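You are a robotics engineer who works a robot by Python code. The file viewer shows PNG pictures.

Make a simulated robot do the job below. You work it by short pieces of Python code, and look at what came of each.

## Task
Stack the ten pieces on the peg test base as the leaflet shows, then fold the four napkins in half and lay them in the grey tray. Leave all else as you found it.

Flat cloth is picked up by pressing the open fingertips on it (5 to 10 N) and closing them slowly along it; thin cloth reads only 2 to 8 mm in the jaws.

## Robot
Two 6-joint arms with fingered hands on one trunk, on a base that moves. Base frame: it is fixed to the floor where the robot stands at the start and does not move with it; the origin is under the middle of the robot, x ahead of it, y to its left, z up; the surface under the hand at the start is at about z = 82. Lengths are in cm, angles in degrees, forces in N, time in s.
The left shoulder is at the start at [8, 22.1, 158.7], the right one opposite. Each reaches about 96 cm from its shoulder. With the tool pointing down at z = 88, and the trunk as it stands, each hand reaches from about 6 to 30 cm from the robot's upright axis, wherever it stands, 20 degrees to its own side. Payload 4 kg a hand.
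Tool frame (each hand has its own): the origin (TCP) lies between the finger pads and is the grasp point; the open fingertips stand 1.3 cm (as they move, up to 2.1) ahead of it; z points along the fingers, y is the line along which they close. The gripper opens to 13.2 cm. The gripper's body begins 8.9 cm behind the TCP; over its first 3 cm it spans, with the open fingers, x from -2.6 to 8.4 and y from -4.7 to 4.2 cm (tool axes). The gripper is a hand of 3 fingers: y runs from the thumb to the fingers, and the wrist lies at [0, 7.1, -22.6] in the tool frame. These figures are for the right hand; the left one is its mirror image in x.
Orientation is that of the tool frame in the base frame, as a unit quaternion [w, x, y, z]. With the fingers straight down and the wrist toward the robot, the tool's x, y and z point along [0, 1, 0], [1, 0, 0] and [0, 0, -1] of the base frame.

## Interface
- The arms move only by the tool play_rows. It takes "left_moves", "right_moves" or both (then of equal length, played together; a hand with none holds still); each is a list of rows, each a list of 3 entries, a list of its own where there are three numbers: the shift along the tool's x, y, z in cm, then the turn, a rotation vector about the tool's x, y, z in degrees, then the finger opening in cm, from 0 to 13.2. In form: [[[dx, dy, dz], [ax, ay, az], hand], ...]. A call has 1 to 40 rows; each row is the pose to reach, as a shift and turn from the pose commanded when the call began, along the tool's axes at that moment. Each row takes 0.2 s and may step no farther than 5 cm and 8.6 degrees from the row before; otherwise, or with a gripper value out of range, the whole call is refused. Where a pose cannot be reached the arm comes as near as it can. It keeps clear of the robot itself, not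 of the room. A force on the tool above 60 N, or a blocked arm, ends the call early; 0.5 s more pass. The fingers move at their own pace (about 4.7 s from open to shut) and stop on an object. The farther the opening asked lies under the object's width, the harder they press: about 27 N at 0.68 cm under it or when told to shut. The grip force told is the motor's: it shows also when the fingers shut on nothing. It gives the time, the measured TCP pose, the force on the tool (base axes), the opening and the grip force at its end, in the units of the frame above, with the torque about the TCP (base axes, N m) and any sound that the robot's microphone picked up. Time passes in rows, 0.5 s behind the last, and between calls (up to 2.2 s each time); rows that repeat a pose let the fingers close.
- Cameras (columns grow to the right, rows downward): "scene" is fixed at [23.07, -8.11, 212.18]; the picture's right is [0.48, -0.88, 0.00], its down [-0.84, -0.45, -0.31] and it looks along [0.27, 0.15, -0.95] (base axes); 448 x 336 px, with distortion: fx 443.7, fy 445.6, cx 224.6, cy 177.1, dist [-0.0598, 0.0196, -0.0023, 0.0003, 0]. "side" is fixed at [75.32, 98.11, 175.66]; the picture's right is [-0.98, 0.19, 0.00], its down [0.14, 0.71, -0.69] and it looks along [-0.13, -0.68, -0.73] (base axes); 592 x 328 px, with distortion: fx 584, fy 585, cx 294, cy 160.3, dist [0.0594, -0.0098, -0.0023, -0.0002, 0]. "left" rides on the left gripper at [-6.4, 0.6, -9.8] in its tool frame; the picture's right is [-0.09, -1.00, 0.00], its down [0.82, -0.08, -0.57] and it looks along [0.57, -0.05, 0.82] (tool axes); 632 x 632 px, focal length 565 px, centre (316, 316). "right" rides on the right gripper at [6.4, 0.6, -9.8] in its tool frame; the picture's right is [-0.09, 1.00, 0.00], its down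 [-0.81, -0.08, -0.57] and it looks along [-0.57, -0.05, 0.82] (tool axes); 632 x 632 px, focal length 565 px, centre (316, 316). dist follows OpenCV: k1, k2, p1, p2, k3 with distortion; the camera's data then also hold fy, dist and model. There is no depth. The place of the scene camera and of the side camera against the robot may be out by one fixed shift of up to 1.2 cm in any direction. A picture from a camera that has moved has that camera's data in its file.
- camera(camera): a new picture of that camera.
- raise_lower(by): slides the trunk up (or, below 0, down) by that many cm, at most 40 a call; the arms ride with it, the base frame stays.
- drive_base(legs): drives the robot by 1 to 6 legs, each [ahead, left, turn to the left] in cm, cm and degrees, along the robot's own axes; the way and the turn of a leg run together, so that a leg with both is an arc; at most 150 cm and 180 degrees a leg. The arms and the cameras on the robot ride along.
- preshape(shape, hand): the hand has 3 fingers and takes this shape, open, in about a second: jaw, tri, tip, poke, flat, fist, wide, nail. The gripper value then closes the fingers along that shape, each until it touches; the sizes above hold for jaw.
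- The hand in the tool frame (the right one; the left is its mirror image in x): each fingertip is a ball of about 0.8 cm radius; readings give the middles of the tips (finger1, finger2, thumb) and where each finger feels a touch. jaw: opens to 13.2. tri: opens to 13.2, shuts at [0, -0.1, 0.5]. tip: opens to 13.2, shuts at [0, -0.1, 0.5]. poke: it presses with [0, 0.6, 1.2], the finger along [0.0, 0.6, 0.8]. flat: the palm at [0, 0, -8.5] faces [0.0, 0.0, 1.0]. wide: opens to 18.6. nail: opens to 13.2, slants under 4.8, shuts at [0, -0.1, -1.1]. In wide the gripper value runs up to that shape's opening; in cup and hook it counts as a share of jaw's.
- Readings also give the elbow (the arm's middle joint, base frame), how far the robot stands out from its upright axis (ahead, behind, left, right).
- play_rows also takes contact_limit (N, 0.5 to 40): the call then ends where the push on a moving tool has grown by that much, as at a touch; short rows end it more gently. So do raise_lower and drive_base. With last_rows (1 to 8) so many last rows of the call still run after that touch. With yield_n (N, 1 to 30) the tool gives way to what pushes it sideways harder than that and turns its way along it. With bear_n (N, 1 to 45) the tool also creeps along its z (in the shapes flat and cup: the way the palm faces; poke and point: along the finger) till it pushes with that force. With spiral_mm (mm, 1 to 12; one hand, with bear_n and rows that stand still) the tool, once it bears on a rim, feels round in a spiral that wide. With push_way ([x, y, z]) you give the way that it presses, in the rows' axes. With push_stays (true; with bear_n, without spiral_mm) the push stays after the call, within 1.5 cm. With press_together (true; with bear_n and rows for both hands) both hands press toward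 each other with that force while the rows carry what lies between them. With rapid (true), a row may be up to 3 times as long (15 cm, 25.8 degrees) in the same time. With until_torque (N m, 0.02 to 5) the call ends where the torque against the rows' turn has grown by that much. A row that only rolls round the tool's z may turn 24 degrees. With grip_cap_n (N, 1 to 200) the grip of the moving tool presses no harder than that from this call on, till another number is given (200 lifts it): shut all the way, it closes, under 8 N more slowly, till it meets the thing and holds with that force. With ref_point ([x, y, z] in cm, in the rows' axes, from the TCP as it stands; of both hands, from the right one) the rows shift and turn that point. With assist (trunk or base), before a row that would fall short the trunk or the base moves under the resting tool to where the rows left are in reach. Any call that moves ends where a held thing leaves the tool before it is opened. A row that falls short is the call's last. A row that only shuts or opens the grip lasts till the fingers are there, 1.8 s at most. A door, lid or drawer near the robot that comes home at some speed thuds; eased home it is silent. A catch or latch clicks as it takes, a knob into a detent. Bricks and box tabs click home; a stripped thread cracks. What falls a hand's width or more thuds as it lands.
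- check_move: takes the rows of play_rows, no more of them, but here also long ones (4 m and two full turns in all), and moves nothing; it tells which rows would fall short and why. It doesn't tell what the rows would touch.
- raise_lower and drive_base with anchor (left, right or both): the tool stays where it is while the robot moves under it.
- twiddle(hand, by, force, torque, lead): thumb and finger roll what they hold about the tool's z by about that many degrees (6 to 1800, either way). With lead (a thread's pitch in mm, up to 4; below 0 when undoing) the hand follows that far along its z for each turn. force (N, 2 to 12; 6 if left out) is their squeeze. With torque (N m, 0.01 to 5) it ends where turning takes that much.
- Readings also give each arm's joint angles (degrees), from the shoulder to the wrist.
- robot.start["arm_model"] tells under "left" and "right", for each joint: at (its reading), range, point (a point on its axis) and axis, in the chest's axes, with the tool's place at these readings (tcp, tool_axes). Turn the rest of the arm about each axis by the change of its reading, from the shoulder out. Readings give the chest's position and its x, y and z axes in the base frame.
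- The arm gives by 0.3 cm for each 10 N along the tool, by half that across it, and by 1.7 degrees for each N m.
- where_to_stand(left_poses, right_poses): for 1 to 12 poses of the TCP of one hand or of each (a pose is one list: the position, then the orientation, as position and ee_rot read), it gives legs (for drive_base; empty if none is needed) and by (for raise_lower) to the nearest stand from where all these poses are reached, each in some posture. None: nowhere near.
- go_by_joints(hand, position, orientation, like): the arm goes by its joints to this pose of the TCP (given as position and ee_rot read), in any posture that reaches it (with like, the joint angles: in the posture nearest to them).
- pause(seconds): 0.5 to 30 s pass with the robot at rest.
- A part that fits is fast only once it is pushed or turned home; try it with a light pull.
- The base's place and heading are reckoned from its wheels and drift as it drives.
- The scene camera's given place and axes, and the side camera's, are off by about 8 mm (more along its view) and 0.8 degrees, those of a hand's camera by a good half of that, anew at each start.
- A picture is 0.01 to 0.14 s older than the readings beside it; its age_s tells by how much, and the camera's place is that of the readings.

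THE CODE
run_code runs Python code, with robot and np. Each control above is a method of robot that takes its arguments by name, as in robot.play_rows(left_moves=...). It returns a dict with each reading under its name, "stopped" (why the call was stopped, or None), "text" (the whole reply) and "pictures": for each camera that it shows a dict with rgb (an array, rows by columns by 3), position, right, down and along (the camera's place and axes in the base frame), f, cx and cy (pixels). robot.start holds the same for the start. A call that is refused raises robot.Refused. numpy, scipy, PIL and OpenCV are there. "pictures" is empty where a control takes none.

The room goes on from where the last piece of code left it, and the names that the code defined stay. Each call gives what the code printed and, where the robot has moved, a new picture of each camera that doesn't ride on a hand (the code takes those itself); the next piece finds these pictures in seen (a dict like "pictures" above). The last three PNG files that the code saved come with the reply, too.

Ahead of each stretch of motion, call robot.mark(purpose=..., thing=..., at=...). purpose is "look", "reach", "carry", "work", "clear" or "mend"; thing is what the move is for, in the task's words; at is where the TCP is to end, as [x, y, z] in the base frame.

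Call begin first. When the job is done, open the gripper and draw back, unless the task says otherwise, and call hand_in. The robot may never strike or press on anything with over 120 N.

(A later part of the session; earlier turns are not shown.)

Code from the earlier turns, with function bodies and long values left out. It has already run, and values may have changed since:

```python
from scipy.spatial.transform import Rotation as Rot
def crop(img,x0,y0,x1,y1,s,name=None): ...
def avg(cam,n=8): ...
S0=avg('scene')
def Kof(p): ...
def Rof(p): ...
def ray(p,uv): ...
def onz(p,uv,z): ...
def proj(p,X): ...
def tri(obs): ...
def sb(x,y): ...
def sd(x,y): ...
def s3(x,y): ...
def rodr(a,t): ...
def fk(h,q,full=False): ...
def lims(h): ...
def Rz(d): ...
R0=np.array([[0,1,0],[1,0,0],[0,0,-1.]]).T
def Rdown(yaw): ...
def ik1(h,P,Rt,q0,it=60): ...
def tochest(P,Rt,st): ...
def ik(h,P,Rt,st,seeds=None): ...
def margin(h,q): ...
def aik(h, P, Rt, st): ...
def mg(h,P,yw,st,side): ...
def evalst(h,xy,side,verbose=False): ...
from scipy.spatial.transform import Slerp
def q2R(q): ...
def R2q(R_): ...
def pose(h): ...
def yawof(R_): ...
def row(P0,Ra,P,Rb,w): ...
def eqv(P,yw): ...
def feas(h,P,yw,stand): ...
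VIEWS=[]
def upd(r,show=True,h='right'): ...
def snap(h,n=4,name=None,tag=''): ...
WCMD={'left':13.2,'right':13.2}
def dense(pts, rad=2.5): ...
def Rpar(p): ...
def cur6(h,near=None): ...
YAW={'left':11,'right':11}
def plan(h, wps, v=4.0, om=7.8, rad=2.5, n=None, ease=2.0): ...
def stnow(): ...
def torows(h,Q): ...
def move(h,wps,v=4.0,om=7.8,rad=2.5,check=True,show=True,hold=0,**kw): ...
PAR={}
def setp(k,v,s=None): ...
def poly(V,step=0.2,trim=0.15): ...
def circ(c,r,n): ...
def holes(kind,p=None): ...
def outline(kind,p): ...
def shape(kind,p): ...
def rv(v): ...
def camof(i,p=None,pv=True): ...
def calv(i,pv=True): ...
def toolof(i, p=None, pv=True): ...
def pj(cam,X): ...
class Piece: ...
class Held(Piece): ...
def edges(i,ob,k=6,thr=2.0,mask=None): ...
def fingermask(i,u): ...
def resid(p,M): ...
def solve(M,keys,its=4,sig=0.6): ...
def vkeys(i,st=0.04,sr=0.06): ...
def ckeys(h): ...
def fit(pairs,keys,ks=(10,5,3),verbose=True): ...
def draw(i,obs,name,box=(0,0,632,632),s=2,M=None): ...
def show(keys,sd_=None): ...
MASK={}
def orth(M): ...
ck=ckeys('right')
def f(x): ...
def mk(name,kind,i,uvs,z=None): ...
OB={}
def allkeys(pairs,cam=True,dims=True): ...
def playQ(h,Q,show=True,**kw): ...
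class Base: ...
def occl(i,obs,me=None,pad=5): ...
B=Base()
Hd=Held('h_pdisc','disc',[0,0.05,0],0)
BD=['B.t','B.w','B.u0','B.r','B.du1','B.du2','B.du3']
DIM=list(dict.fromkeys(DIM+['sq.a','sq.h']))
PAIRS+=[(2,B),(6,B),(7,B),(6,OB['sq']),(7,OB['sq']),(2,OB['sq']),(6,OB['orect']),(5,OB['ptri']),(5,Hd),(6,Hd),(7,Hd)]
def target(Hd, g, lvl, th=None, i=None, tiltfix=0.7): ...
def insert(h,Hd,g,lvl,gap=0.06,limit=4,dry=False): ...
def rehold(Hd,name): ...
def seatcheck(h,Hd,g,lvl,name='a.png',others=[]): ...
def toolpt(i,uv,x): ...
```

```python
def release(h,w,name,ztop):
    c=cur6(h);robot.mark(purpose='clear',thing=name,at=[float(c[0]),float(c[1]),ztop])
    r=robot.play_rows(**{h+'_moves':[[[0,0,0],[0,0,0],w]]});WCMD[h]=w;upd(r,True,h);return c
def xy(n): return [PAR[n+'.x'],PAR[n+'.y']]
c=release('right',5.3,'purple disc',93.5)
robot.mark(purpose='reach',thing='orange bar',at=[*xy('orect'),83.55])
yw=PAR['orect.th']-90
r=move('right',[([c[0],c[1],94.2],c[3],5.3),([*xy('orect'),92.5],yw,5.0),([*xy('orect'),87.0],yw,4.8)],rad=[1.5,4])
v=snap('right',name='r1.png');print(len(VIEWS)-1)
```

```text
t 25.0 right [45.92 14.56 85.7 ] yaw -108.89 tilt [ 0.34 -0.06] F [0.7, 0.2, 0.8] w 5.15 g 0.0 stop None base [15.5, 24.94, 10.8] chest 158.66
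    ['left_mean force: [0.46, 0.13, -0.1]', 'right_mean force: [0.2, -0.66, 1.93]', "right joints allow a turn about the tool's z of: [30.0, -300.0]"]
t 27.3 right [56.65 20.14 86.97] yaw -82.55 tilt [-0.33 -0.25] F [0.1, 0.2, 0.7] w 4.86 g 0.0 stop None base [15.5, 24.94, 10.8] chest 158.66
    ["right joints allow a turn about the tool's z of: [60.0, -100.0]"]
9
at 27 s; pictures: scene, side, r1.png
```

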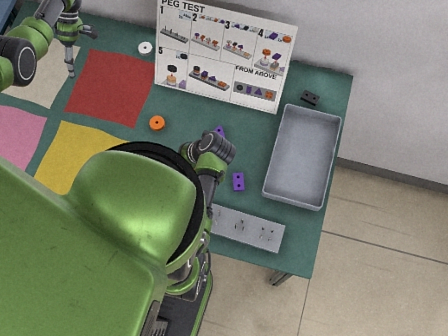

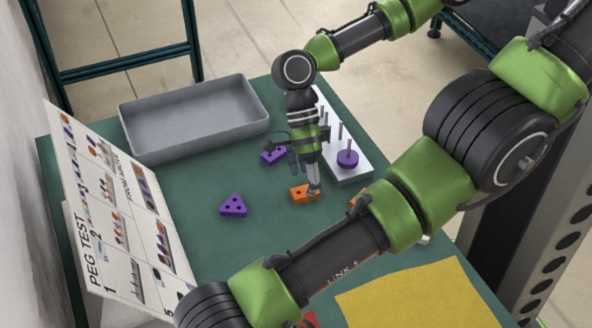

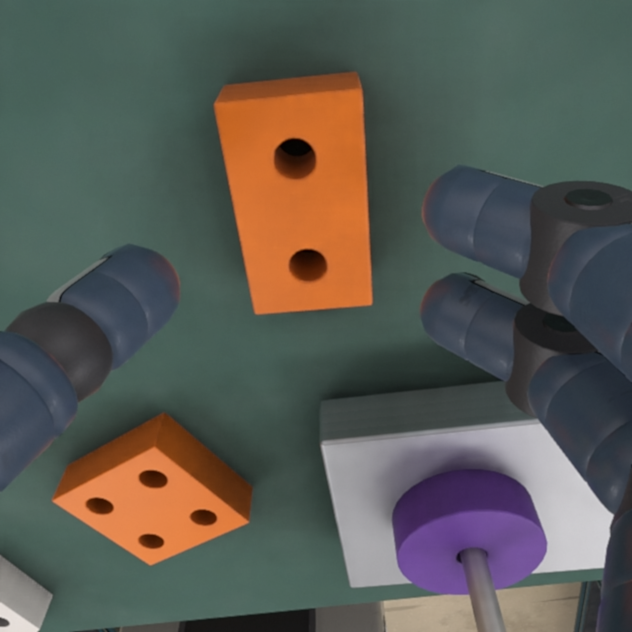

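```python
PL={}
def placed(name,kind,g,lvl):
    c=B.centre(g);o=Piece('on_'+name,kind,c[0],c[1],0 if kind=='disc' else PAR['B.th'],z='zb',lvl=lvl);PAR['zb']=PAR['zt']+PAR['B.t'];PL[name]=o;return o
placed('pdisc','disc',0,1)
def basemask(i,held=None):
    obs=list(PL.values())+([held] if held else []);m0=occl(i,obs);MASK[(i,'base')]=m0
def grasp(h,name,yaw,off=0.0,w=3.2,zg=83.55,cap=15,fitit=True,wopen=None):
    i=len(VIEWS)-1;o=OB[name]
    if fitit:
        M,sd_=fit([(i,o)],o.keys,ks=(14,8,4,3));show(o.keys);draw(i,[o],'a.png',M=M,s=1)
    P,Rt=toolof(i);yw=yaw(PAR[name+'.th']) if callable(yaw) else yaw
    Rg=Rdown(yw);Pg=np.r_[xy(name),zg]+Rg[:,1]*off
    print('shift',Pg-P,'turn %.2f'%((yw-yawof(Rt)+180)%360-180))
    sl=Slerp([0,1],Rot.from_matrix([Rt,Rg]));rows=[];n=int(np.ceil((P[2]-zg-0.5)/0.5));wopen=wopen or w+1.1
    zs=list(np.linspace(P[2],zg+0.5,n+1)[1:])+[zg+0.25,zg+0.08,zg]
    for z in zs:
        f=min(1,(P[2]-z)/max(P[2]-85.3,0.5));rows.append(row(P,Rt,np.r_[P[:2]+f*(Pg[:2]-P[:2]),z],sl(f).as_matrix(),wopen))
    r=robot.play_rows(**{h+'_moves':rows},contact_limit=5);upd(r,True,h);YAW[h]=cur6(h)[3]
    assert r[h+'_position'][2]<zg+0.25,'stopped high'
    r=robot.play_rows(**{h+'_moves':[[[0,0,0],[0,0,0],w-1.0]]*2},grip_cap_n=cap);WCMD[h]=w-1.0;upd(r,True,h);print(r[h+'_fingertips'])
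    return r
i=9;basemask(i)
PAIRS+=[(9,OB['orect']),(9,OB['sq']),(9,B)]
M,sd_=fit(PAIRS,allkeys(PAIRS)+BD,ks=(6,4,3));show(ck+DIM+B.keys+BD+vkeys(9))
r=grasp('right','orect',lambda th:th-90,off=0.03,w=3.2)
v=snap('right',name='r1.png');print(len(VIEWS)-1)
```

```text
0/pdisc:111,0.10  0/ptri:53,0.17  0/prect:51,0.17  2/pdisc:98,0.16  2/ptri:168,0.08  2/prect:134,0.10  2/orect:112,0.11  3/pdisc:110,0.13  3/ptri:164,0.08  3/orect:87,0.11  4/pdisc:116,0.16  4/ptri:167,0.17  2/base:116,0.36  6/base:133,0.15  7/base:83,0.21  6/sq:169,0.16  7/sq:137,0.09  2/sq:88,0.24  6/orect:50,0.05  5/ptri:171,0.15  5/h_pdisc:94,0.24  6/h_pdisc:93,0.37  7/h_pdisc:92,0.23  9/orect:134,0.09  9/sq:197,0.09  9/base:54,0.16
right.tx=0.320  right.ty=0.212  right.tz=0.693  right.rx=-0.107  right.ry=0.125  right.rz=-0.302  disc.r=2.382  rect.a=2.787  rect.b=1.596  rect.h=1.397  tri.h=1.350  tri.ri=1.907  tri.rc=3.065  hole=0.473  H=1.553  sq.a=2.497  sq.h=1.306  B.x=45.880  B.y=14.294  B.th=10.777  B.t=2.071  B.w=4.271  B.u0=4.371  B.r=0.391  B.du1=-0.015  B.du2=-0.381  B.du3=-0.900  v9.tx=-0.002  v9.rx=0.007  v9.ty=-0.001  v9.ry=0.061  v9.tz=-0.032  v9.rz=-0.040
9/orect:134,0.09
orect.x=56.600  orect.y=20.154  orect.th=7.934
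shift [-0.04 -0.01 -3.39] turn 0.47
t 29.5 right [56.59 20.09 83.59] yaw -81.86 tilt [0.11 0.01] F [0.5, 0.0, 0.2] w 4.28 g 0.1 stop None base [15.5, 24.94, 10.8] chest 158.66
    ["right joints allow a turn about the tool's z of: [60.0, -280.0]"]
t 30.8 right [56.59 20.09 83.57] yaw -81.86 tilt [0.11 0.01] F [0.3, 0.1, 0.6] w 2.92 g 15.2 stop None base [15.5, 24.94, 10.8] chest 158.66
    ['left_mean force: [0.07, -0.31, -0.57]', 'right_mean force: [0.51, 0.01, 0.76]', 'right_touch: [[1.26, 1.6, 0.46], [-1.19, 1.56, 0.44], [-0.02, -1.57, 0.3]]', "right joints allow a turn about the tool's z of: [60.0, -280.0]"]
[[1.24, 2.21, 0.51], [-1.18, 2.19, 0.53], [-0.06, -2.15, 0.31]]
10
at 31 s; pictures: scene, side, a.png, r1.png
```

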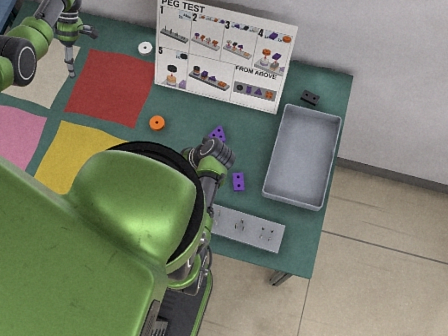

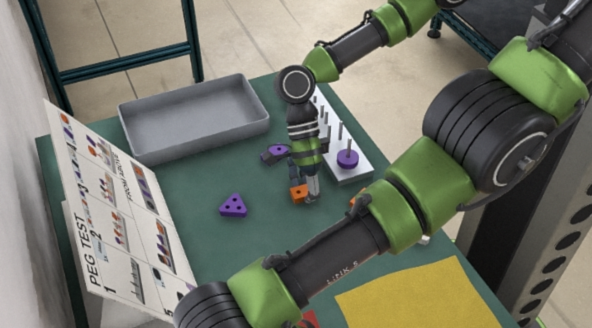

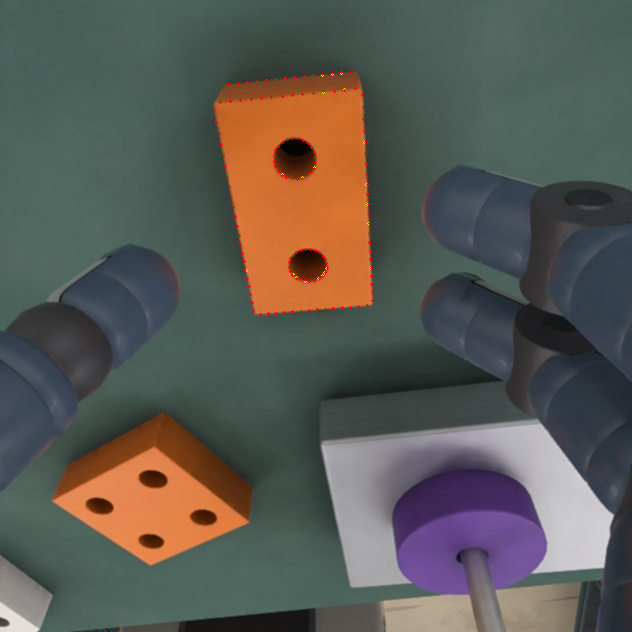

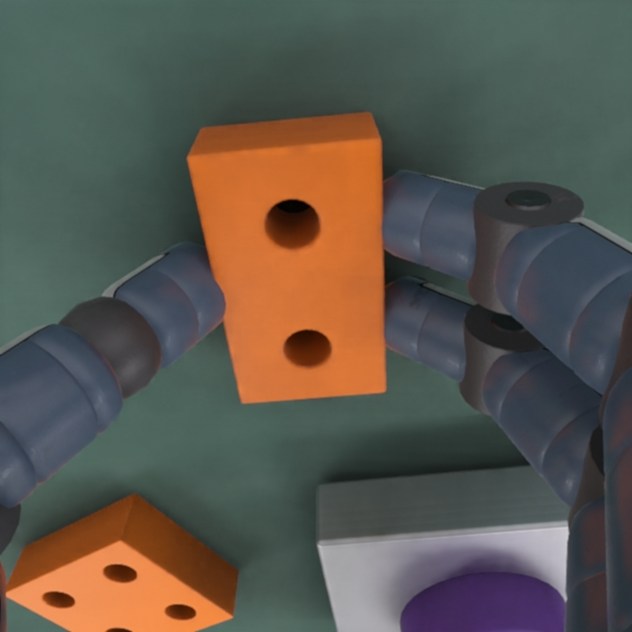

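```python
def hover(h,name,kind,g,lvl,th0,yoff=0.03):
    i=len(VIEWS)-1;Hd=Held('h_'+name,kind,[0,yoff,-0.1],th0)
    M,sd_=fit([(i,Hd)],Hd.keys,ks=(14,8,4,3));show(Hd.keys,sd_)
    basemask(i,Hd);prs=[(i,B),(i,Hd)]
    M,sd_=fit(prs,vkeys(i,0.05,0.06),ks=(8,4,3));show(vkeys(i));draw(i,[B,Hd],'a.png',M=M)
    P,Rt,Pg,Rg,d=target(Hd,g,lvl);print('shift',Pg-P,'turn',d);return Hd
# the held piece's x axis: R0.T maps it to the tool's y at th=0
c=cur6('right');c2=B.centre(1);yw=PAR['B.th']-90
robot.mark(purpose='carry',thing='orange bar',at=[float(c2[0]),float(c2[1]),85.7])
r=move('right',[([c[0],c[1],87.5],c[3],None),([53,9.5,92.8],yw,None),([c2[0],c2[1],92.8],yw,None)],rad=[3,5])
v=snap('right',name='r1.png');print(len(VIEWS)-1)
Hd=hover('right','orect','rect',1,1,90)
```

```text
t 32.9 right [47.22  7.64 92.83] yaw -78.86 tilt [0.23 0.02] F [0.6, -0.1, 0.1] w 2.92 g 14.8 stop None base [15.5, 24.94, 10.8] chest 158.66
    ['right_touch: [[1.24, 1.6, 0.5], [-1.22, 1.62, 0.48], [-0.04, -1.59, 0.3]]', "right joints allow a turn about the tool's z of: [0.0, -30.0]"]
11
11/h_orect:109,0.23
h_orect.x=0.000(0.006)  h_orect.y=0.025(0.003)  h_orect.z=-0.123(0.011)  h_orect.a=1.548(0.303)  h_orect.b=-0.355(0.142)  h_orect.th=89.810(0.068)
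11/base:139,0.27  11/h_orect:109,0.23
v11.tx=0.033  v11.rx=0.092  v11.ty=-0.022  v11.ry=0.015  v11.tz=0.044  v11.rz=0.045
shift [-0.1  -0.01 -7.27] turn -0.15564348733758493
at 33 s; pictures: scene, side, r1.png, a.png
```

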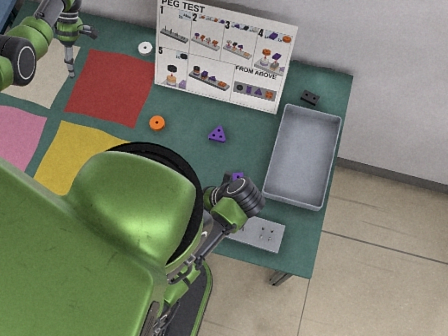

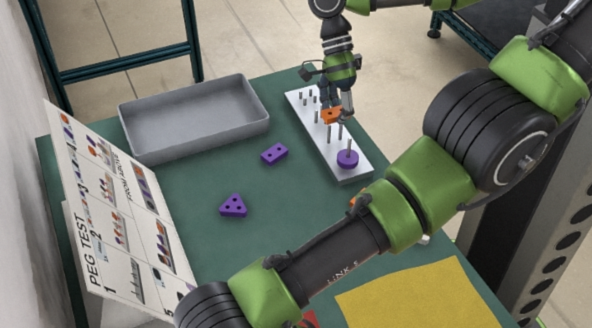

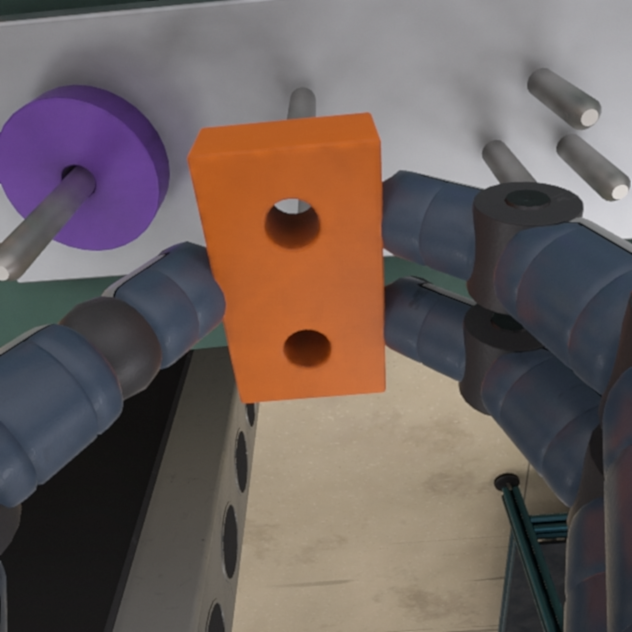

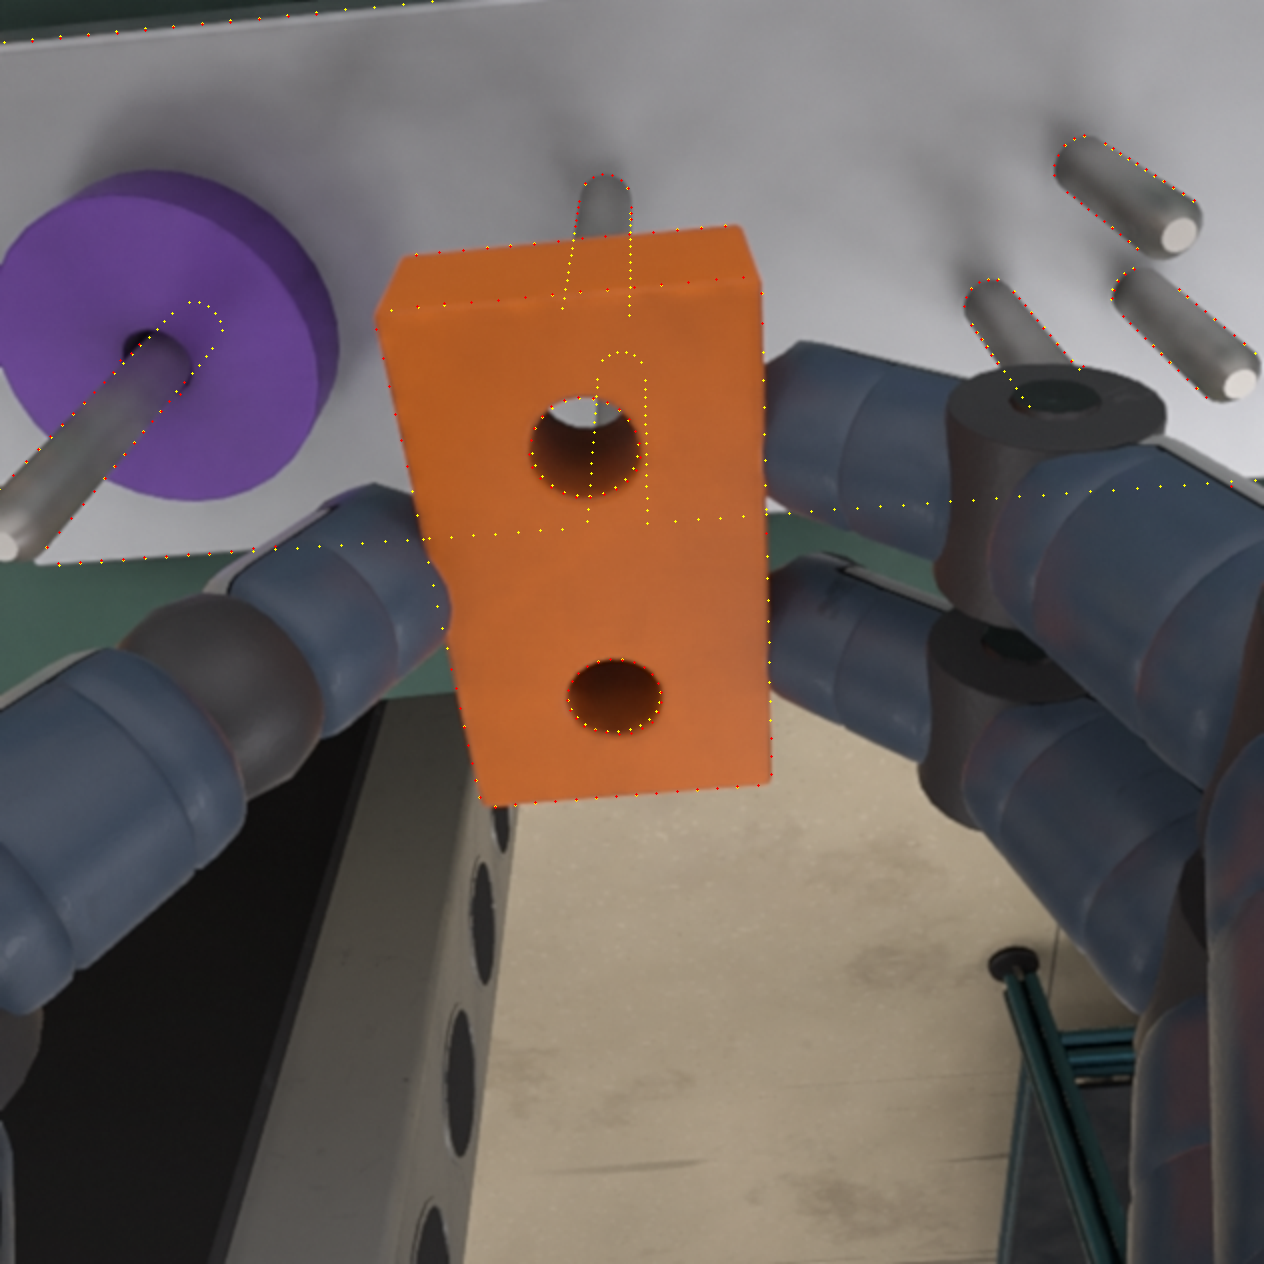

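```python
_vis=Base.vis
def vis2(s,p,i,cam):
    ok=_vis(s,p,i,cam);X,T,g=s.pts(p,i,cam);N=np.cross(T,[0,0,1.]);d=cam[0]-X;L=np.linalg.norm(d,axis=1);sep=(N*d).sum(1)/L*p['B.t']*cam[2]/L
    return ok&((g!=0)|(sep<-3)|(sep>14))
Base.vis=vis2
PAIRS+=[(11,B),(11,Hd),(10,Hd),(10,OB['sq']),(8,B)]
for k in ('B.dv1','B.dv2','B.dv3'): setp(k,0,0.03)
BD+=['B.dv1','B.dv2','B.dv3']
M,sd_=fit(PAIRS,allkeys(PAIRS)+BD,ks=(5,3,3));show(ck+DIM+B.keys+BD+vkeys(11)+Hd.keys)
zs=[]
for j,uv in ((3,[589.5,117.5]),):
    q=B.pegs(PAR)[j][0];d=ray(calv(11),uv)[0];o=calv(11)['position'];t=(q-o)[:2]@d[:2]/(d[:2]@d[:2]);print('tri peg tip',o+t*d-q)
q=B.pegs(PAR)[0][0];d=ray(calv(8),[308,534.5])[0];o=calv(8)['position'];t=(q-o)[:2]@d[:2]/(d[:2]@d[:2]);print('peg1 tip',o+t*d-q)
r=insert('right',Hd,1,1,gap=0.12)
v=snap('right',name='r1.png');print(len(VIEWS)-1)
H2=seatcheck('right',Hd,1,1,others=list(PL.values()))
```

```text
0/pdisc:111,0.10  0/ptri:53,0.21  0/prect:50,0.14  2/pdisc:98,0.15  2/ptri:168,0.09  2/prect:134,0.11  2/orect:112,0.12  3/pdisc:110,0.12  3/ptri:164,0.09  3/orect:86,0.08  4/pdisc:116,0.18  4/ptri:167,0.19  2/base:116,0.36  6/base:133,0.14  7/base:74,0.12  6/sq:169,0.18  7/sq:138,0.09  2/sq:88,0.23  6/orect:50,0.09  5/ptri:171,0.16  5/h_pdisc:94,0.23  6/h_pdisc:93,0.36  7/h_pdisc:92,0.23  9/orect:134,0.09  9/sq:197,0.07  9/base:54,0.18  11/base:126,0.16  11/h_orect:109,0.42  10/h_orect:110,0.25  10/sq:90,0.07  8/base:54,0.14
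right.tx=0.321  right.ty=0.191  right.tz=0.709  right.rx=-0.166  right.ry=0.144  right.rz=-0.318  disc.r=2.382  rect.a=2.787  rect.b=1.596  rect.h=1.398  tri.h=1.352  tri.ri=1.907  tri.rc=3.066  hole=0.475  H=1.550  sq.a=2.498  sq.h=1.306  B.x=45.928  B.y=14.273  B.th=10.772  B.t=2.105  B.w=4.271  B.u0=4.376  B.r=0.393  B.du1=0.020  B.du2=-0.324  B.du3=-0.900  B.dv1=-0.052  B.dv2=-0.056  B.dv3=0.000  v11.tx=0.029  v11.rx=0.021  v11.ty=0.008  v11.ry=0.051  v11.tz=0.041  v11.rz=-0.032  h_orect.x=0.015  h_orect.y=0.021  h_orect.z=-0.136  h_orect.a=1.361  h_orect.b=-0.203  h_orect.th=89.907
tri peg tip [ 0.   -0.    3.71]
peg1 tip [0.   0.01 7.  ]
shift [-0.12 -0.04] turn -0.18 tilt [-0.97 -0.16 -0.18] z now 92.87 tip 91.17 seat 85.62
t 38.0 right [47.13  7.55 85.73] yaw -79.33 tilt [ 0.22 -1.13] F [0.8, -0.2, 2.2] w 2.88 g 15.0 stop stopped in row 18 (right hand): the force on the tool changed by as much as was asked; the commanded pose now lies on the row's line, as far along as the tool got base [15.5, 24.94, 10.8] chest 158.66
    ['right_touch: [[1.21, 1.59, 0.49], [-1.18, 1.62, 0.45], [0.03, -1.58, 0.35]]', "right joints allow a turn about the tool's z of: [20.0, -250.0]", "stopped in row 18 (right hand): the force on the tool changed by as much as was asked; the commanded pose now lies on the row's line, as far along as the tool got"]
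left to go 0.11 lateral [ 0.   -0.06]
12
12/base:48,0.40  12/h_orect_12:81,0.15
h_orect_12.x=0.009  h_orect_12.y=0.002  h_orect_12.z=-0.093  h_orect_12.a=1.056  h_orect_12.b=-0.579  h_orect_12.th=89.910  v12.tx=0.087  v12.rx=0.030  v12.ty=-0.013  v12.ry=-0.008  v12.tz=0.113  v12.rz=-0.027
piece top minus seat [ 0.08 -0.06  0.18] tilt [0.54 0.05] angle -0.21210805766102148
at 38 s; pictures: scene, side, r1.png, a.png
```

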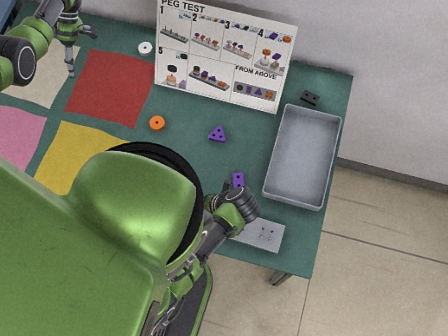

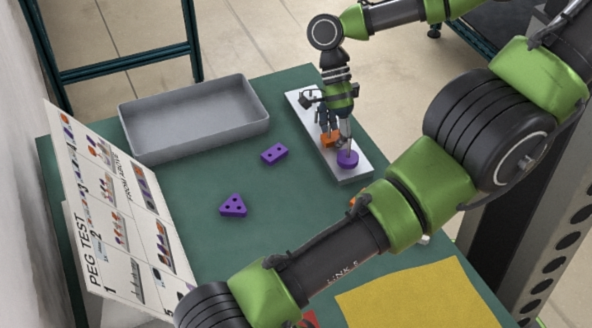

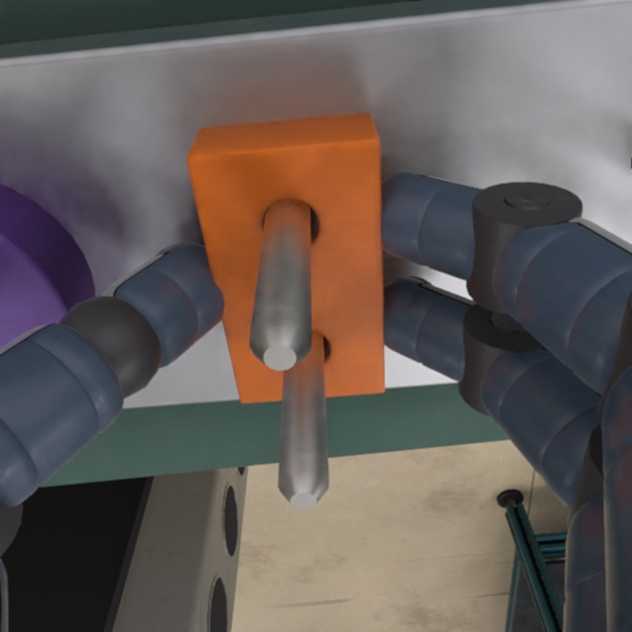

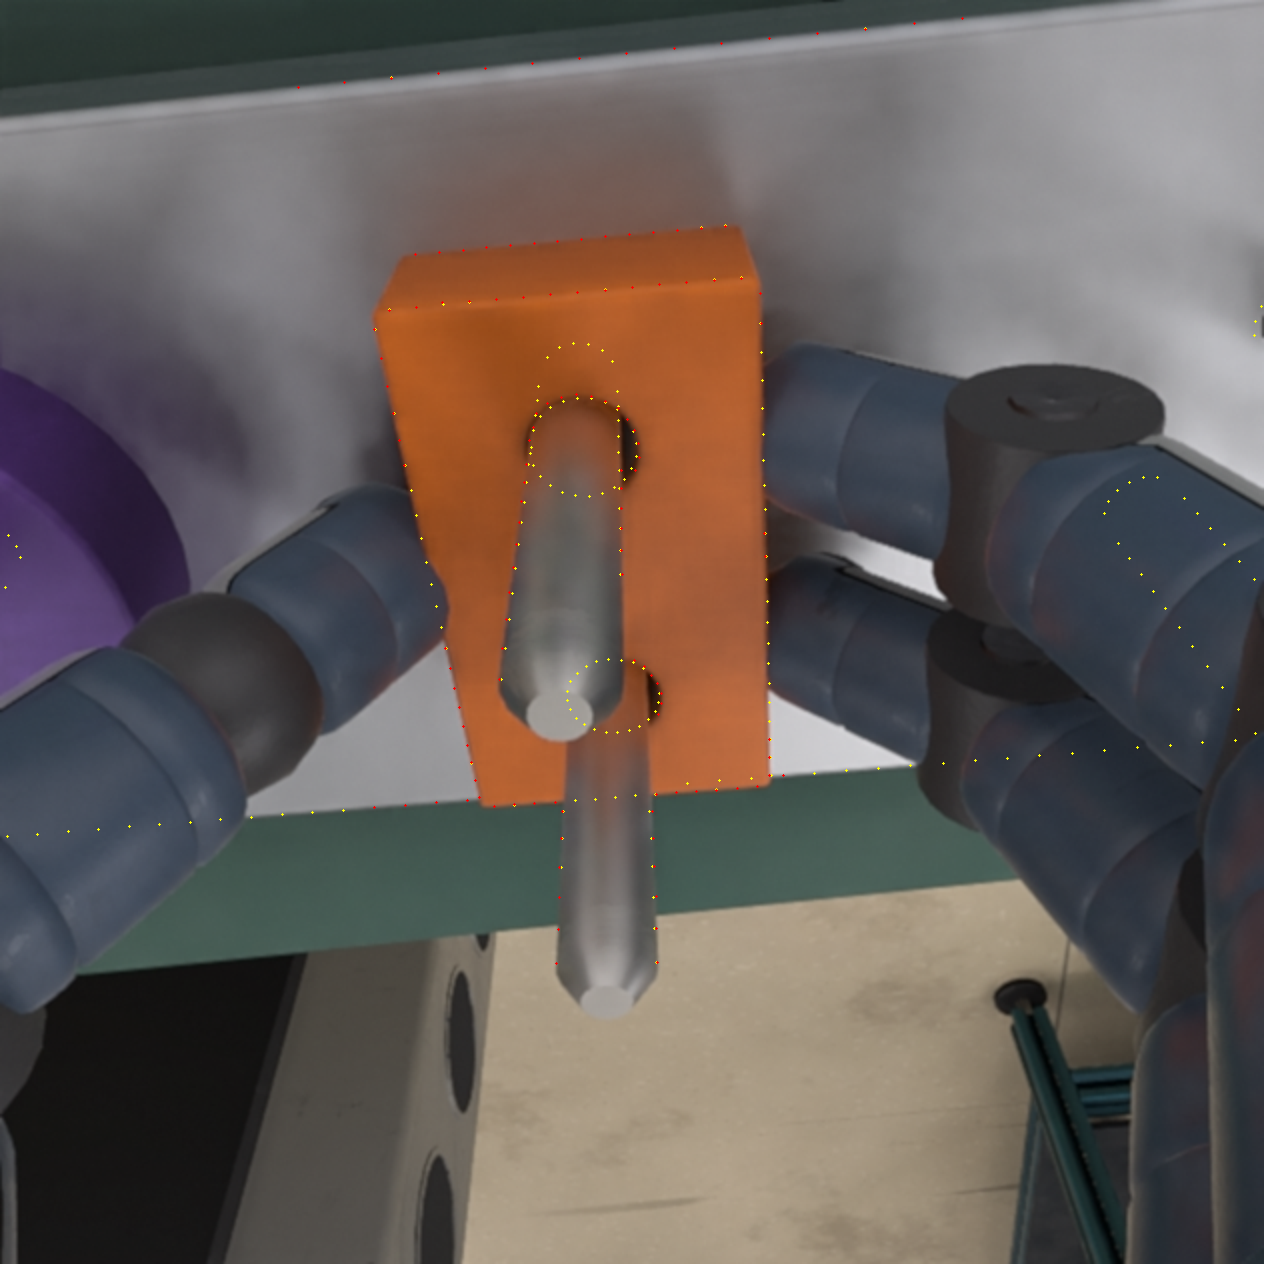

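```python
setp('B.ex',0.7,0.1)
_target=target
def target(Hd,g,lvl,**k):
    P,Rt,Pg,Rg,d=_target(Hd,g,lvl,**k);Pg=Pg+[0,0,0.05+(lvl-1)*(1.6-PAR['H'])];return P,Rt,Pg,Rg,d
placed('orect','rect',1,1)
c=release('right',4.0,'orange bar',93.5)
robot.mark(purpose='reach',thing='orange square',at=[*xy('sq'),83.55])
yw=PAR['sq.th']
r=move('right',[([c[0],c[1],94.0],c[3],4.0),([45.5,19,94.0],-62,6.0),([*xy('sq'),91.5],yw,6.5),([*xy('sq'),87.0],yw,6.5)],rad=[2,3,3])
v=snap('right',name='r1.png');print(len(VIEWS)-1)
for z in (86,89.3,90,91): print(z,aik('right',[*B.centre(3)[:2],z],Rdown(-79.2),stnow()),aik('right',[55,0,z],Rdown(-79.2),stnow()))
print(B.centre(3))
```

```text
t 39.0 right [47.11  7.53 85.68] yaw -79.33 tilt [ 0.21 -1.02] F [0.5, -0.9, 1.0] w 3.92 g 0.0 stop None base [15.5, 24.94, 10.8] chest 158.66
    ['left_mean force: [0.53, -0.14, -0.65]', 'right_mean force: [0.55, -0.27, 1.83]', 'right_touch: [-, -, [-0.06, -6.47, -4.41]]', "right joints allow a turn about the tool's z of: [10.0, -250.0]"]
t 41.8 right [44.71 25.22 87.  ] yaw -53.17 tilt [ 0.14 -0.07] F [0.5, -0.1, 0.4] w 6.37 g 0.0 stop None base [15.5, 24.94, 10.8] chest 158.66
    ["right joints allow a turn about the tool's z of: [70.0, -80.0]"]
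13
86 [  48.46   -9.17   84.1    25.82 -105.08   41.58] [ 32.83  -7.5   82.51  32.53 -97.75  55.06]
89.3 [  48.46  -10.81   91.4    26.61 -110.15   44.2 ] [  32.83   -9.14   89.86   33.09 -102.55   58.21]
90 [  48.46  -11.09   92.85   26.81 -111.21   44.77] [  32.83   -9.42   91.33   33.24 -103.55   58.87]
91 [  48.46  -11.45   94.89   27.12 -112.7    45.59] [  32.83   -9.78   93.37   33.47 -104.95   59.83]
[49.91 -6.65 84.21]
at 42 s; pictures: scene, side, r1.png
```

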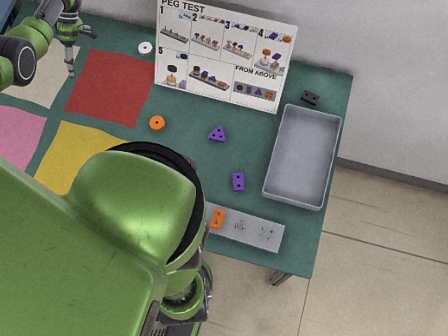

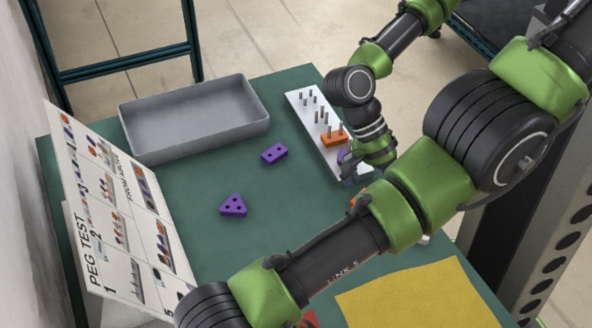

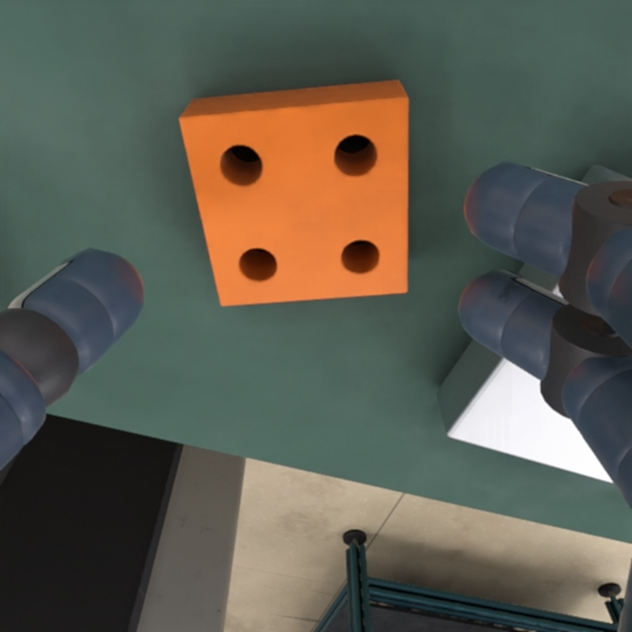

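```python
r=grasp('right','sq',lambda th:th,off=0.0,w=5.0)
c=cur6('right');c4=B.centre(3);yw=PAR['B.th']-180
robot.mark(purpose='carry',thing='orange square',at=[float(c4[0]),float(c4[1]),85.7])
r=move('right',[([c[0],c[1],88],c[3],None),([51,19,94],-80,None),([52.5,2,93.5],-140,None),([c4[0],c4[1],90.5],yw,None)],rad=[3,5,5])
v=snap('right',name='r1.png');print(len(VIEWS)-1)
```

```text
13/sq:186,0.20
sq.x=44.735  sq.y=25.200  sq.th=-53.189
shift [ 0.03 -0.02 -3.45] turn 0.00
t 43.9 right [44.73 25.23 83.58] yaw -53.17 tilt [-0.07 -0.14] F [0.8, -0.2, 0.7] w 6.16 g 0.0 stop None base [15.5, 24.94, 10.8] chest 158.66
    ["right joints allow a turn about the tool's z of: [70.0, -270.0]"]
t 45.2 right [44.73 25.22 83.56] yaw -53.17 tilt [-0.07 -0.14] F [0.5, 0.1, 0.7] w 4.61 g 14.9 stop None base [15.5, 24.94, 10.8] chest 158.66
    ['left_mean force: [0.84, -0.13, -0.68]', 'right_mean force: [0.71, -0.08, 0.86]', 'right_touch: [[1.2, 2.66, 0.49], [-1.26, 2.62, 0.51], [-0.04, -2.42, 0.36]]', "right joints allow a turn about the tool's z of: [70.0, -270.0]"]
[[1.21, 3.18, 0.5], [-1.3, 3.08, 0.49], [-0.02, -3.04, 0.36]]
Traceback (most recent call last):
  File "code29", line 5, in <module>
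    r=move('right',[([c[0],c[1],88],c[3],None),([51,19,94],-80,None),([52.5,2,93.5],-140,None),([c4[0],c4[1],90.5],yw,None)],rad=[3,5,5])
  File "code10", line 43, in move
    if 'fall short' in t: raise Exception(t)
                          ^^^^^^^^^^^^^^^^^^
Exception: right hand would fall short: row 11, 12, 13, 14, 15, 16, 17, 18 (row 11: the arm would meet the robot's body; short by 1.0 cm and 3.0 degrees; the last pose is in reach with the trunk moved by -25.0 cm; with assist the robot looks for a place from which the rows are in reach)
at 45 s; pictures: scene, side, a.png
```

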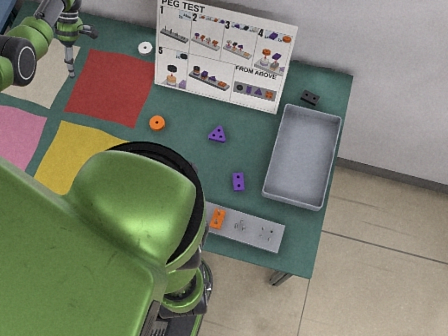

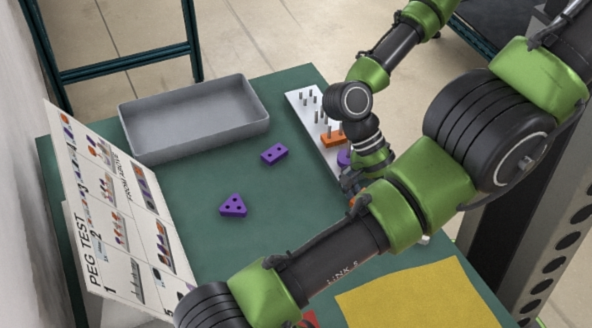

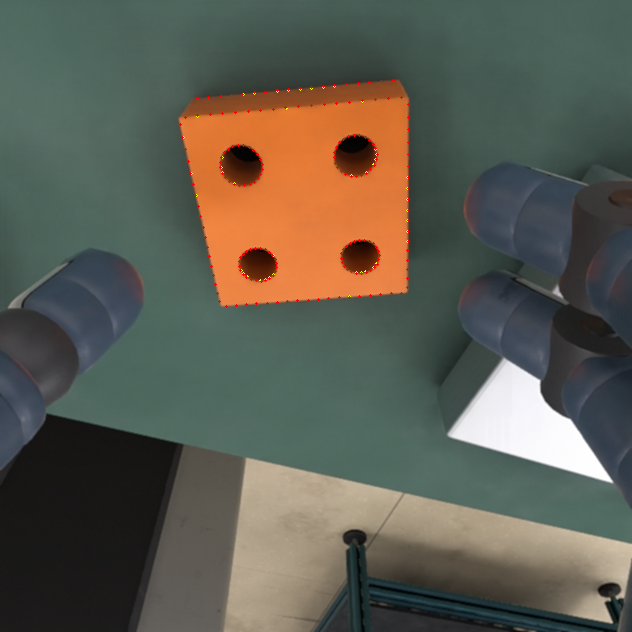

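```python
def chk(h,wps,**k):
    Q=plan(h,wps,**k);t=robot.check_move(**{h+'_moves':torows(h,Q)})['text'].split('\n')[0]
    if 'fall short' not in t: return 'ok'
    import re;n=int(re.search(r'row (\d+)',t).group(1));q=Q[n-1]
    return 'FAIL at %s q=%s %s'%(q[:4].round(1),aik(h,q[:3],Rpar(q),stnow()),t[t.find('('):][:75])
c3=B.centre(2)
for nm,cc in (('P4',c4),('P3',c3)):
  for yw_ in (-169.2,-139,-109.2,-79.2):
    for z in (89.5,91):
        print(nm,yw_,z,chk('right',[([c[0],c[1],88],c[3],None),([56,20,89],-80,None),([60,cc[1]+2,z],yw_,None),([cc[0],cc[1],z],yw_,None),([cc[0],cc[1],85.7],yw_,None)],rad=[3,5,3,0.5]))
```

```text
P4 -169.2 89.5 ok
P4 -169.2 91 ok
P4 -139 89.5 ok
P4 -139 91 ok
P4 -109.2 89.5 ok
P4 -109.2 91 ok
P4 -79.2 89.5 ok
P4 -79.2 91 ok
P3 -169.2 89.5 FAIL at [  51.1    1.    89.5 -169.2] q=[ 27.48 -29.28 105.07  25.49 -42.86 138.83] (row 19: the arm would meet the robot's body; short by 3.0 cm and 0.0 degre
P3 -169.2 91 FAIL at [  54.3    1.6   91.  -169.2] q=[ 23.38 -25.72 105.64  20.82 -45.09 146.49] (row 18: the arm would meet the robot's body; short by 0.4 cm and 0.0 degre
P3 -139 89.5 FAIL at [  48.5    0.6   88.6 -139. ] q=[ 40.12 -28.03 102.85  40.81 -66.03  95.5 ] (row 16: the arm would meet the robot's body; short by 1.9 cm and 0.0 degre
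P3 -139 91 FAIL at [  50.6    1.    91.  -139. ] q=[ 36.07 -26.68 106.23  39.06 -67.12 102.1 ] (row 15: the arm would meet the robot's body; short by 0.5 cm and 0.0 degre
P3 -109.2 89.5 ok
P3 -109.2 91 ok
P3 -79.2 89.5 ok
P3 -79.2 91 ok
at 45 s; pictures: scene, side
```

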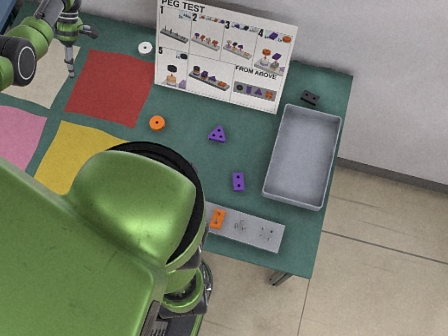

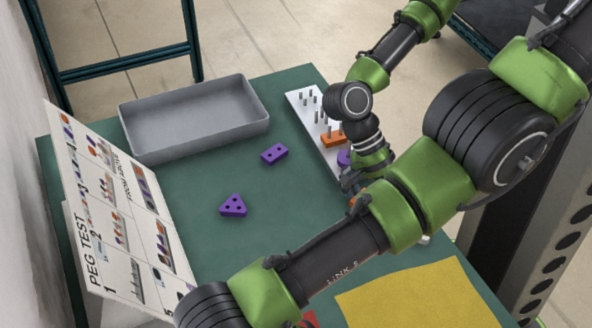

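```python
wps=[([c[0],c[1],87.5],c[3],None),([55,20,90],-80,None),([58,-3,90],-150,None),([c4[0],c4[1],89.8],yw,None)]
print(chk('right',wps,rad=[2.5,6,4]))
r=move('right',wps,rad=[2.5,6,4])
v=snap('right',name='r1.png');print(len(VIEWS)-1)
Hd=hover('right','sq','sq',3,1,0,yoff=0.1)
```

```text
ok
t 49.3 right [50.16 -6.63 89.77] yaw -168.80 tilt [ 0.02 -0.16] F [1.4, 0.0, 0.1] w 4.61 g 15.2 stop None base [15.5, 24.94, 10.8] chest 158.66
    ['right_touch: [[1.2, 2.58, 0.56], [-1.21, 2.69, 0.45], [0.01, -2.37, 0.45]]', "right joints allow a turn about the tool's z of: [0.0, -100.0]"]
14
14/h_sq:163,0.26
h_sq.x=-0.033(0.005)  h_sq.y=0.087(0.002)  h_sq.z=-0.153(0.008)  h_sq.a=0.713(0.141)  h_sq.b=0.048(0.105)  h_sq.th=0.007(0.063)
14/base:171,0.21  14/h_sq:163,0.26
v14.tx=0.032  v14.rx=-0.014  v14.ty=-0.021  v14.ry=-0.135  v14.tz=0.107  v14.rz=-0.004
shift [-0.2  -0.02 -4.22] turn -0.3685616894804866
at 49 s; pictures: scene, side, r1.png, a.png
```

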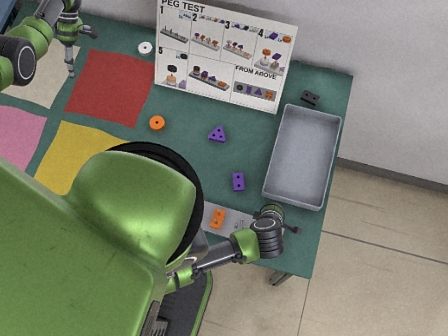

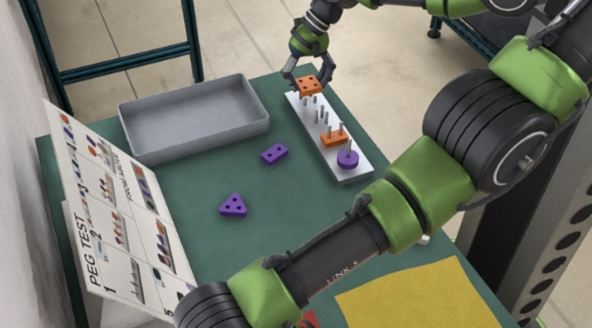

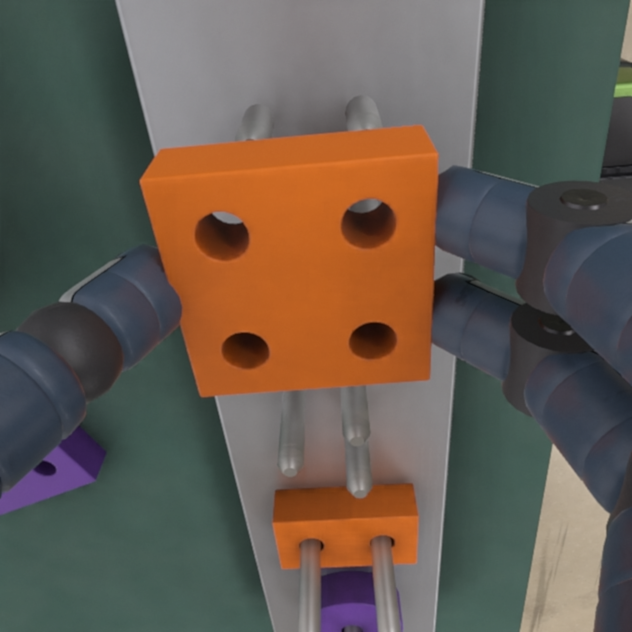

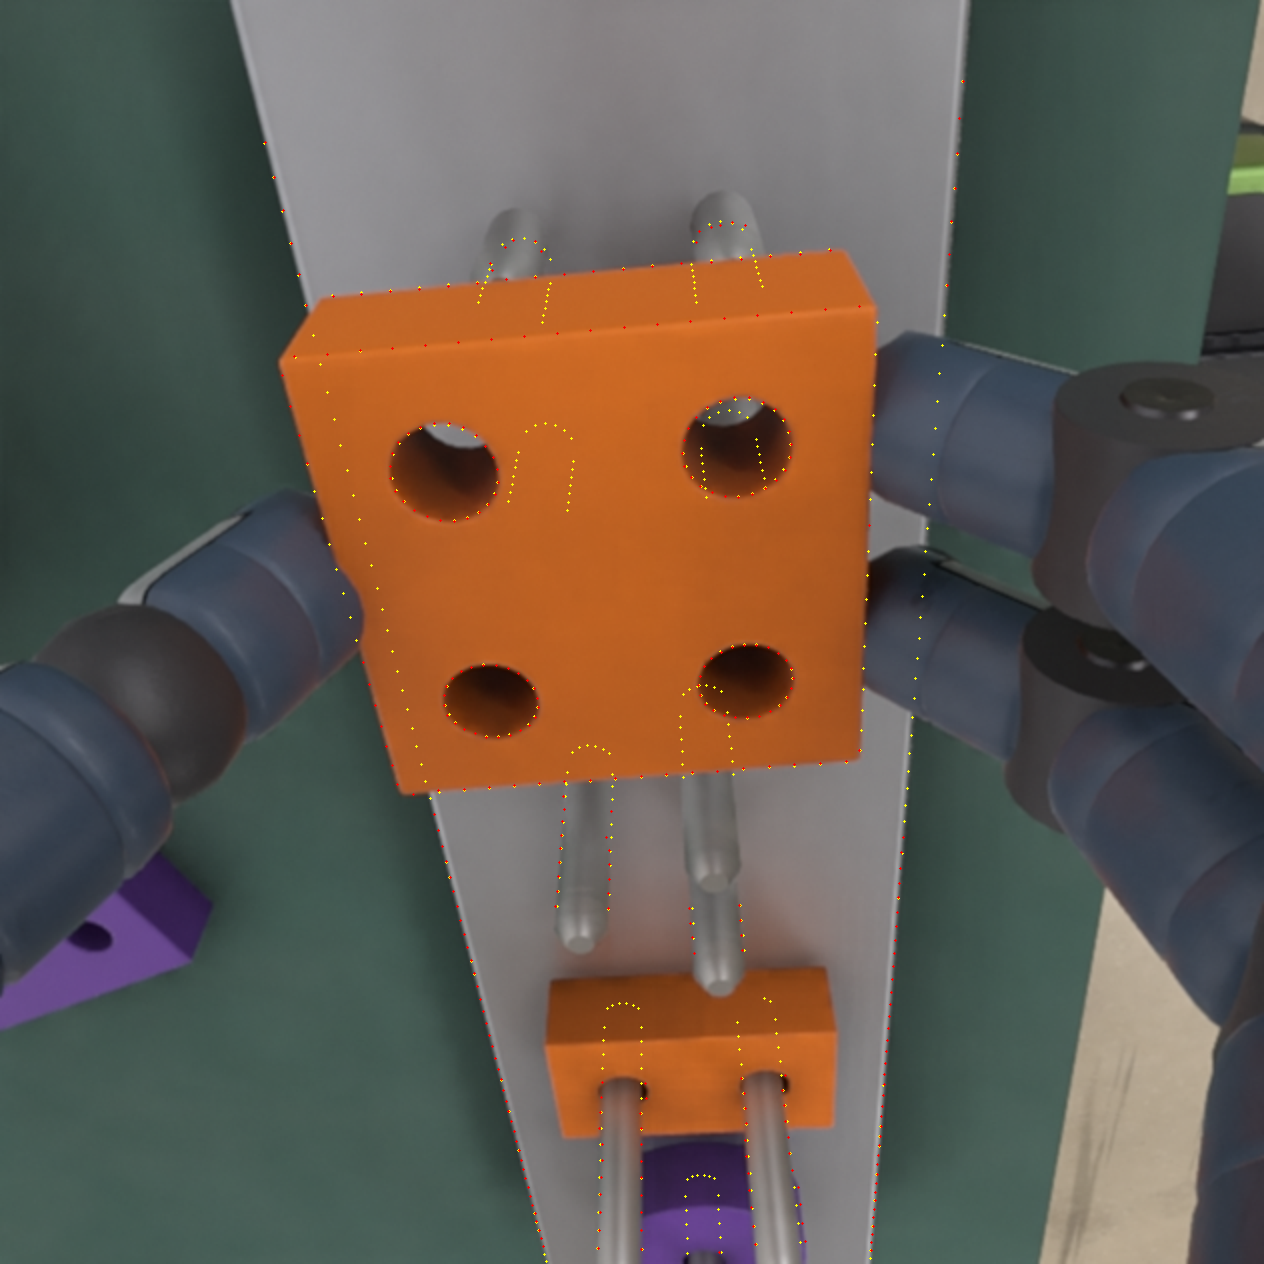

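```python
setp('B.du3',-1.28,0.5);setp('B.u1',6.0,0.01)
PAIRS+=[(14,B),(14,Hd),(14,OB['ptri'])]
M,sd_=fit(PAIRS,allkeys(PAIRS)+BD,ks=(6,3,3),verbose=False);show(ck+DIM+B.keys+BD+vkeys(14)+Hd.keys,sd_)
_=draw(14,[B,Hd],'a.png',box=(130,60,460,400),s=4,M=M)
rows=insert('right',Hd,3,1,dry=True)
```

```text
right.tx=0.314(0.020)  right.ty=0.204(0.022)  right.tz=0.697(0.027)  right.rx=-0.127(0.028)  right.ry=0.125(0.039)  right.rz=-0.304(0.046)  disc.r=2.384(0.003)  rect.a=2.787(0.004)  rect.b=1.596(0.002)  rect.h=1.397(0.002)  tri.h=1.353(0.002)  tri.ri=1.908(0.002)  tri.rc=3.068(0.005)  hole=0.476(0.001)  H=1.551(0.004)  sq.a=2.495(0.004)  sq.h=1.307(0.002)  B.x=45.920(0.024)  B.y=14.295(0.024)  B.th=10.727(0.059)  B.t=2.094(0.011)  B.w=4.260(0.006)  B.u0=4.376(0.007)  B.r=0.394(0.001)  B.du1=0.013(0.010)  B.du2=-0.335(0.018)  B.du3=-1.313(0.038)  B.dv1=-0.029(0.006)  B.dv2=-0.027(0.007)  B.dv3=-0.021(0.006)  v14.tx=0.019(0.028)  v14.rx=-0.038(0.042)  v14.ty=-0.010(0.033)  v14.ry=-0.024(0.053)  v14.tz=0.053(0.022)  v14.rz=-0.020(0.035)  h_sq.x=-0.025(0.020)  h_sq.y=0.076(0.019)  h_sq.z=-0.172(0.028)  h_sq.a=0.738(0.138)  h_sq.b=0.090(0.105)  h_sq.th=-0.020(0.082)
shift [-0.16 -0.41] turn -0.37 tilt [ 0.02  0.68 -0.37] z now 89.82 tip 87.88 seat 85.62
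at 49 s; pictures: a.png
```

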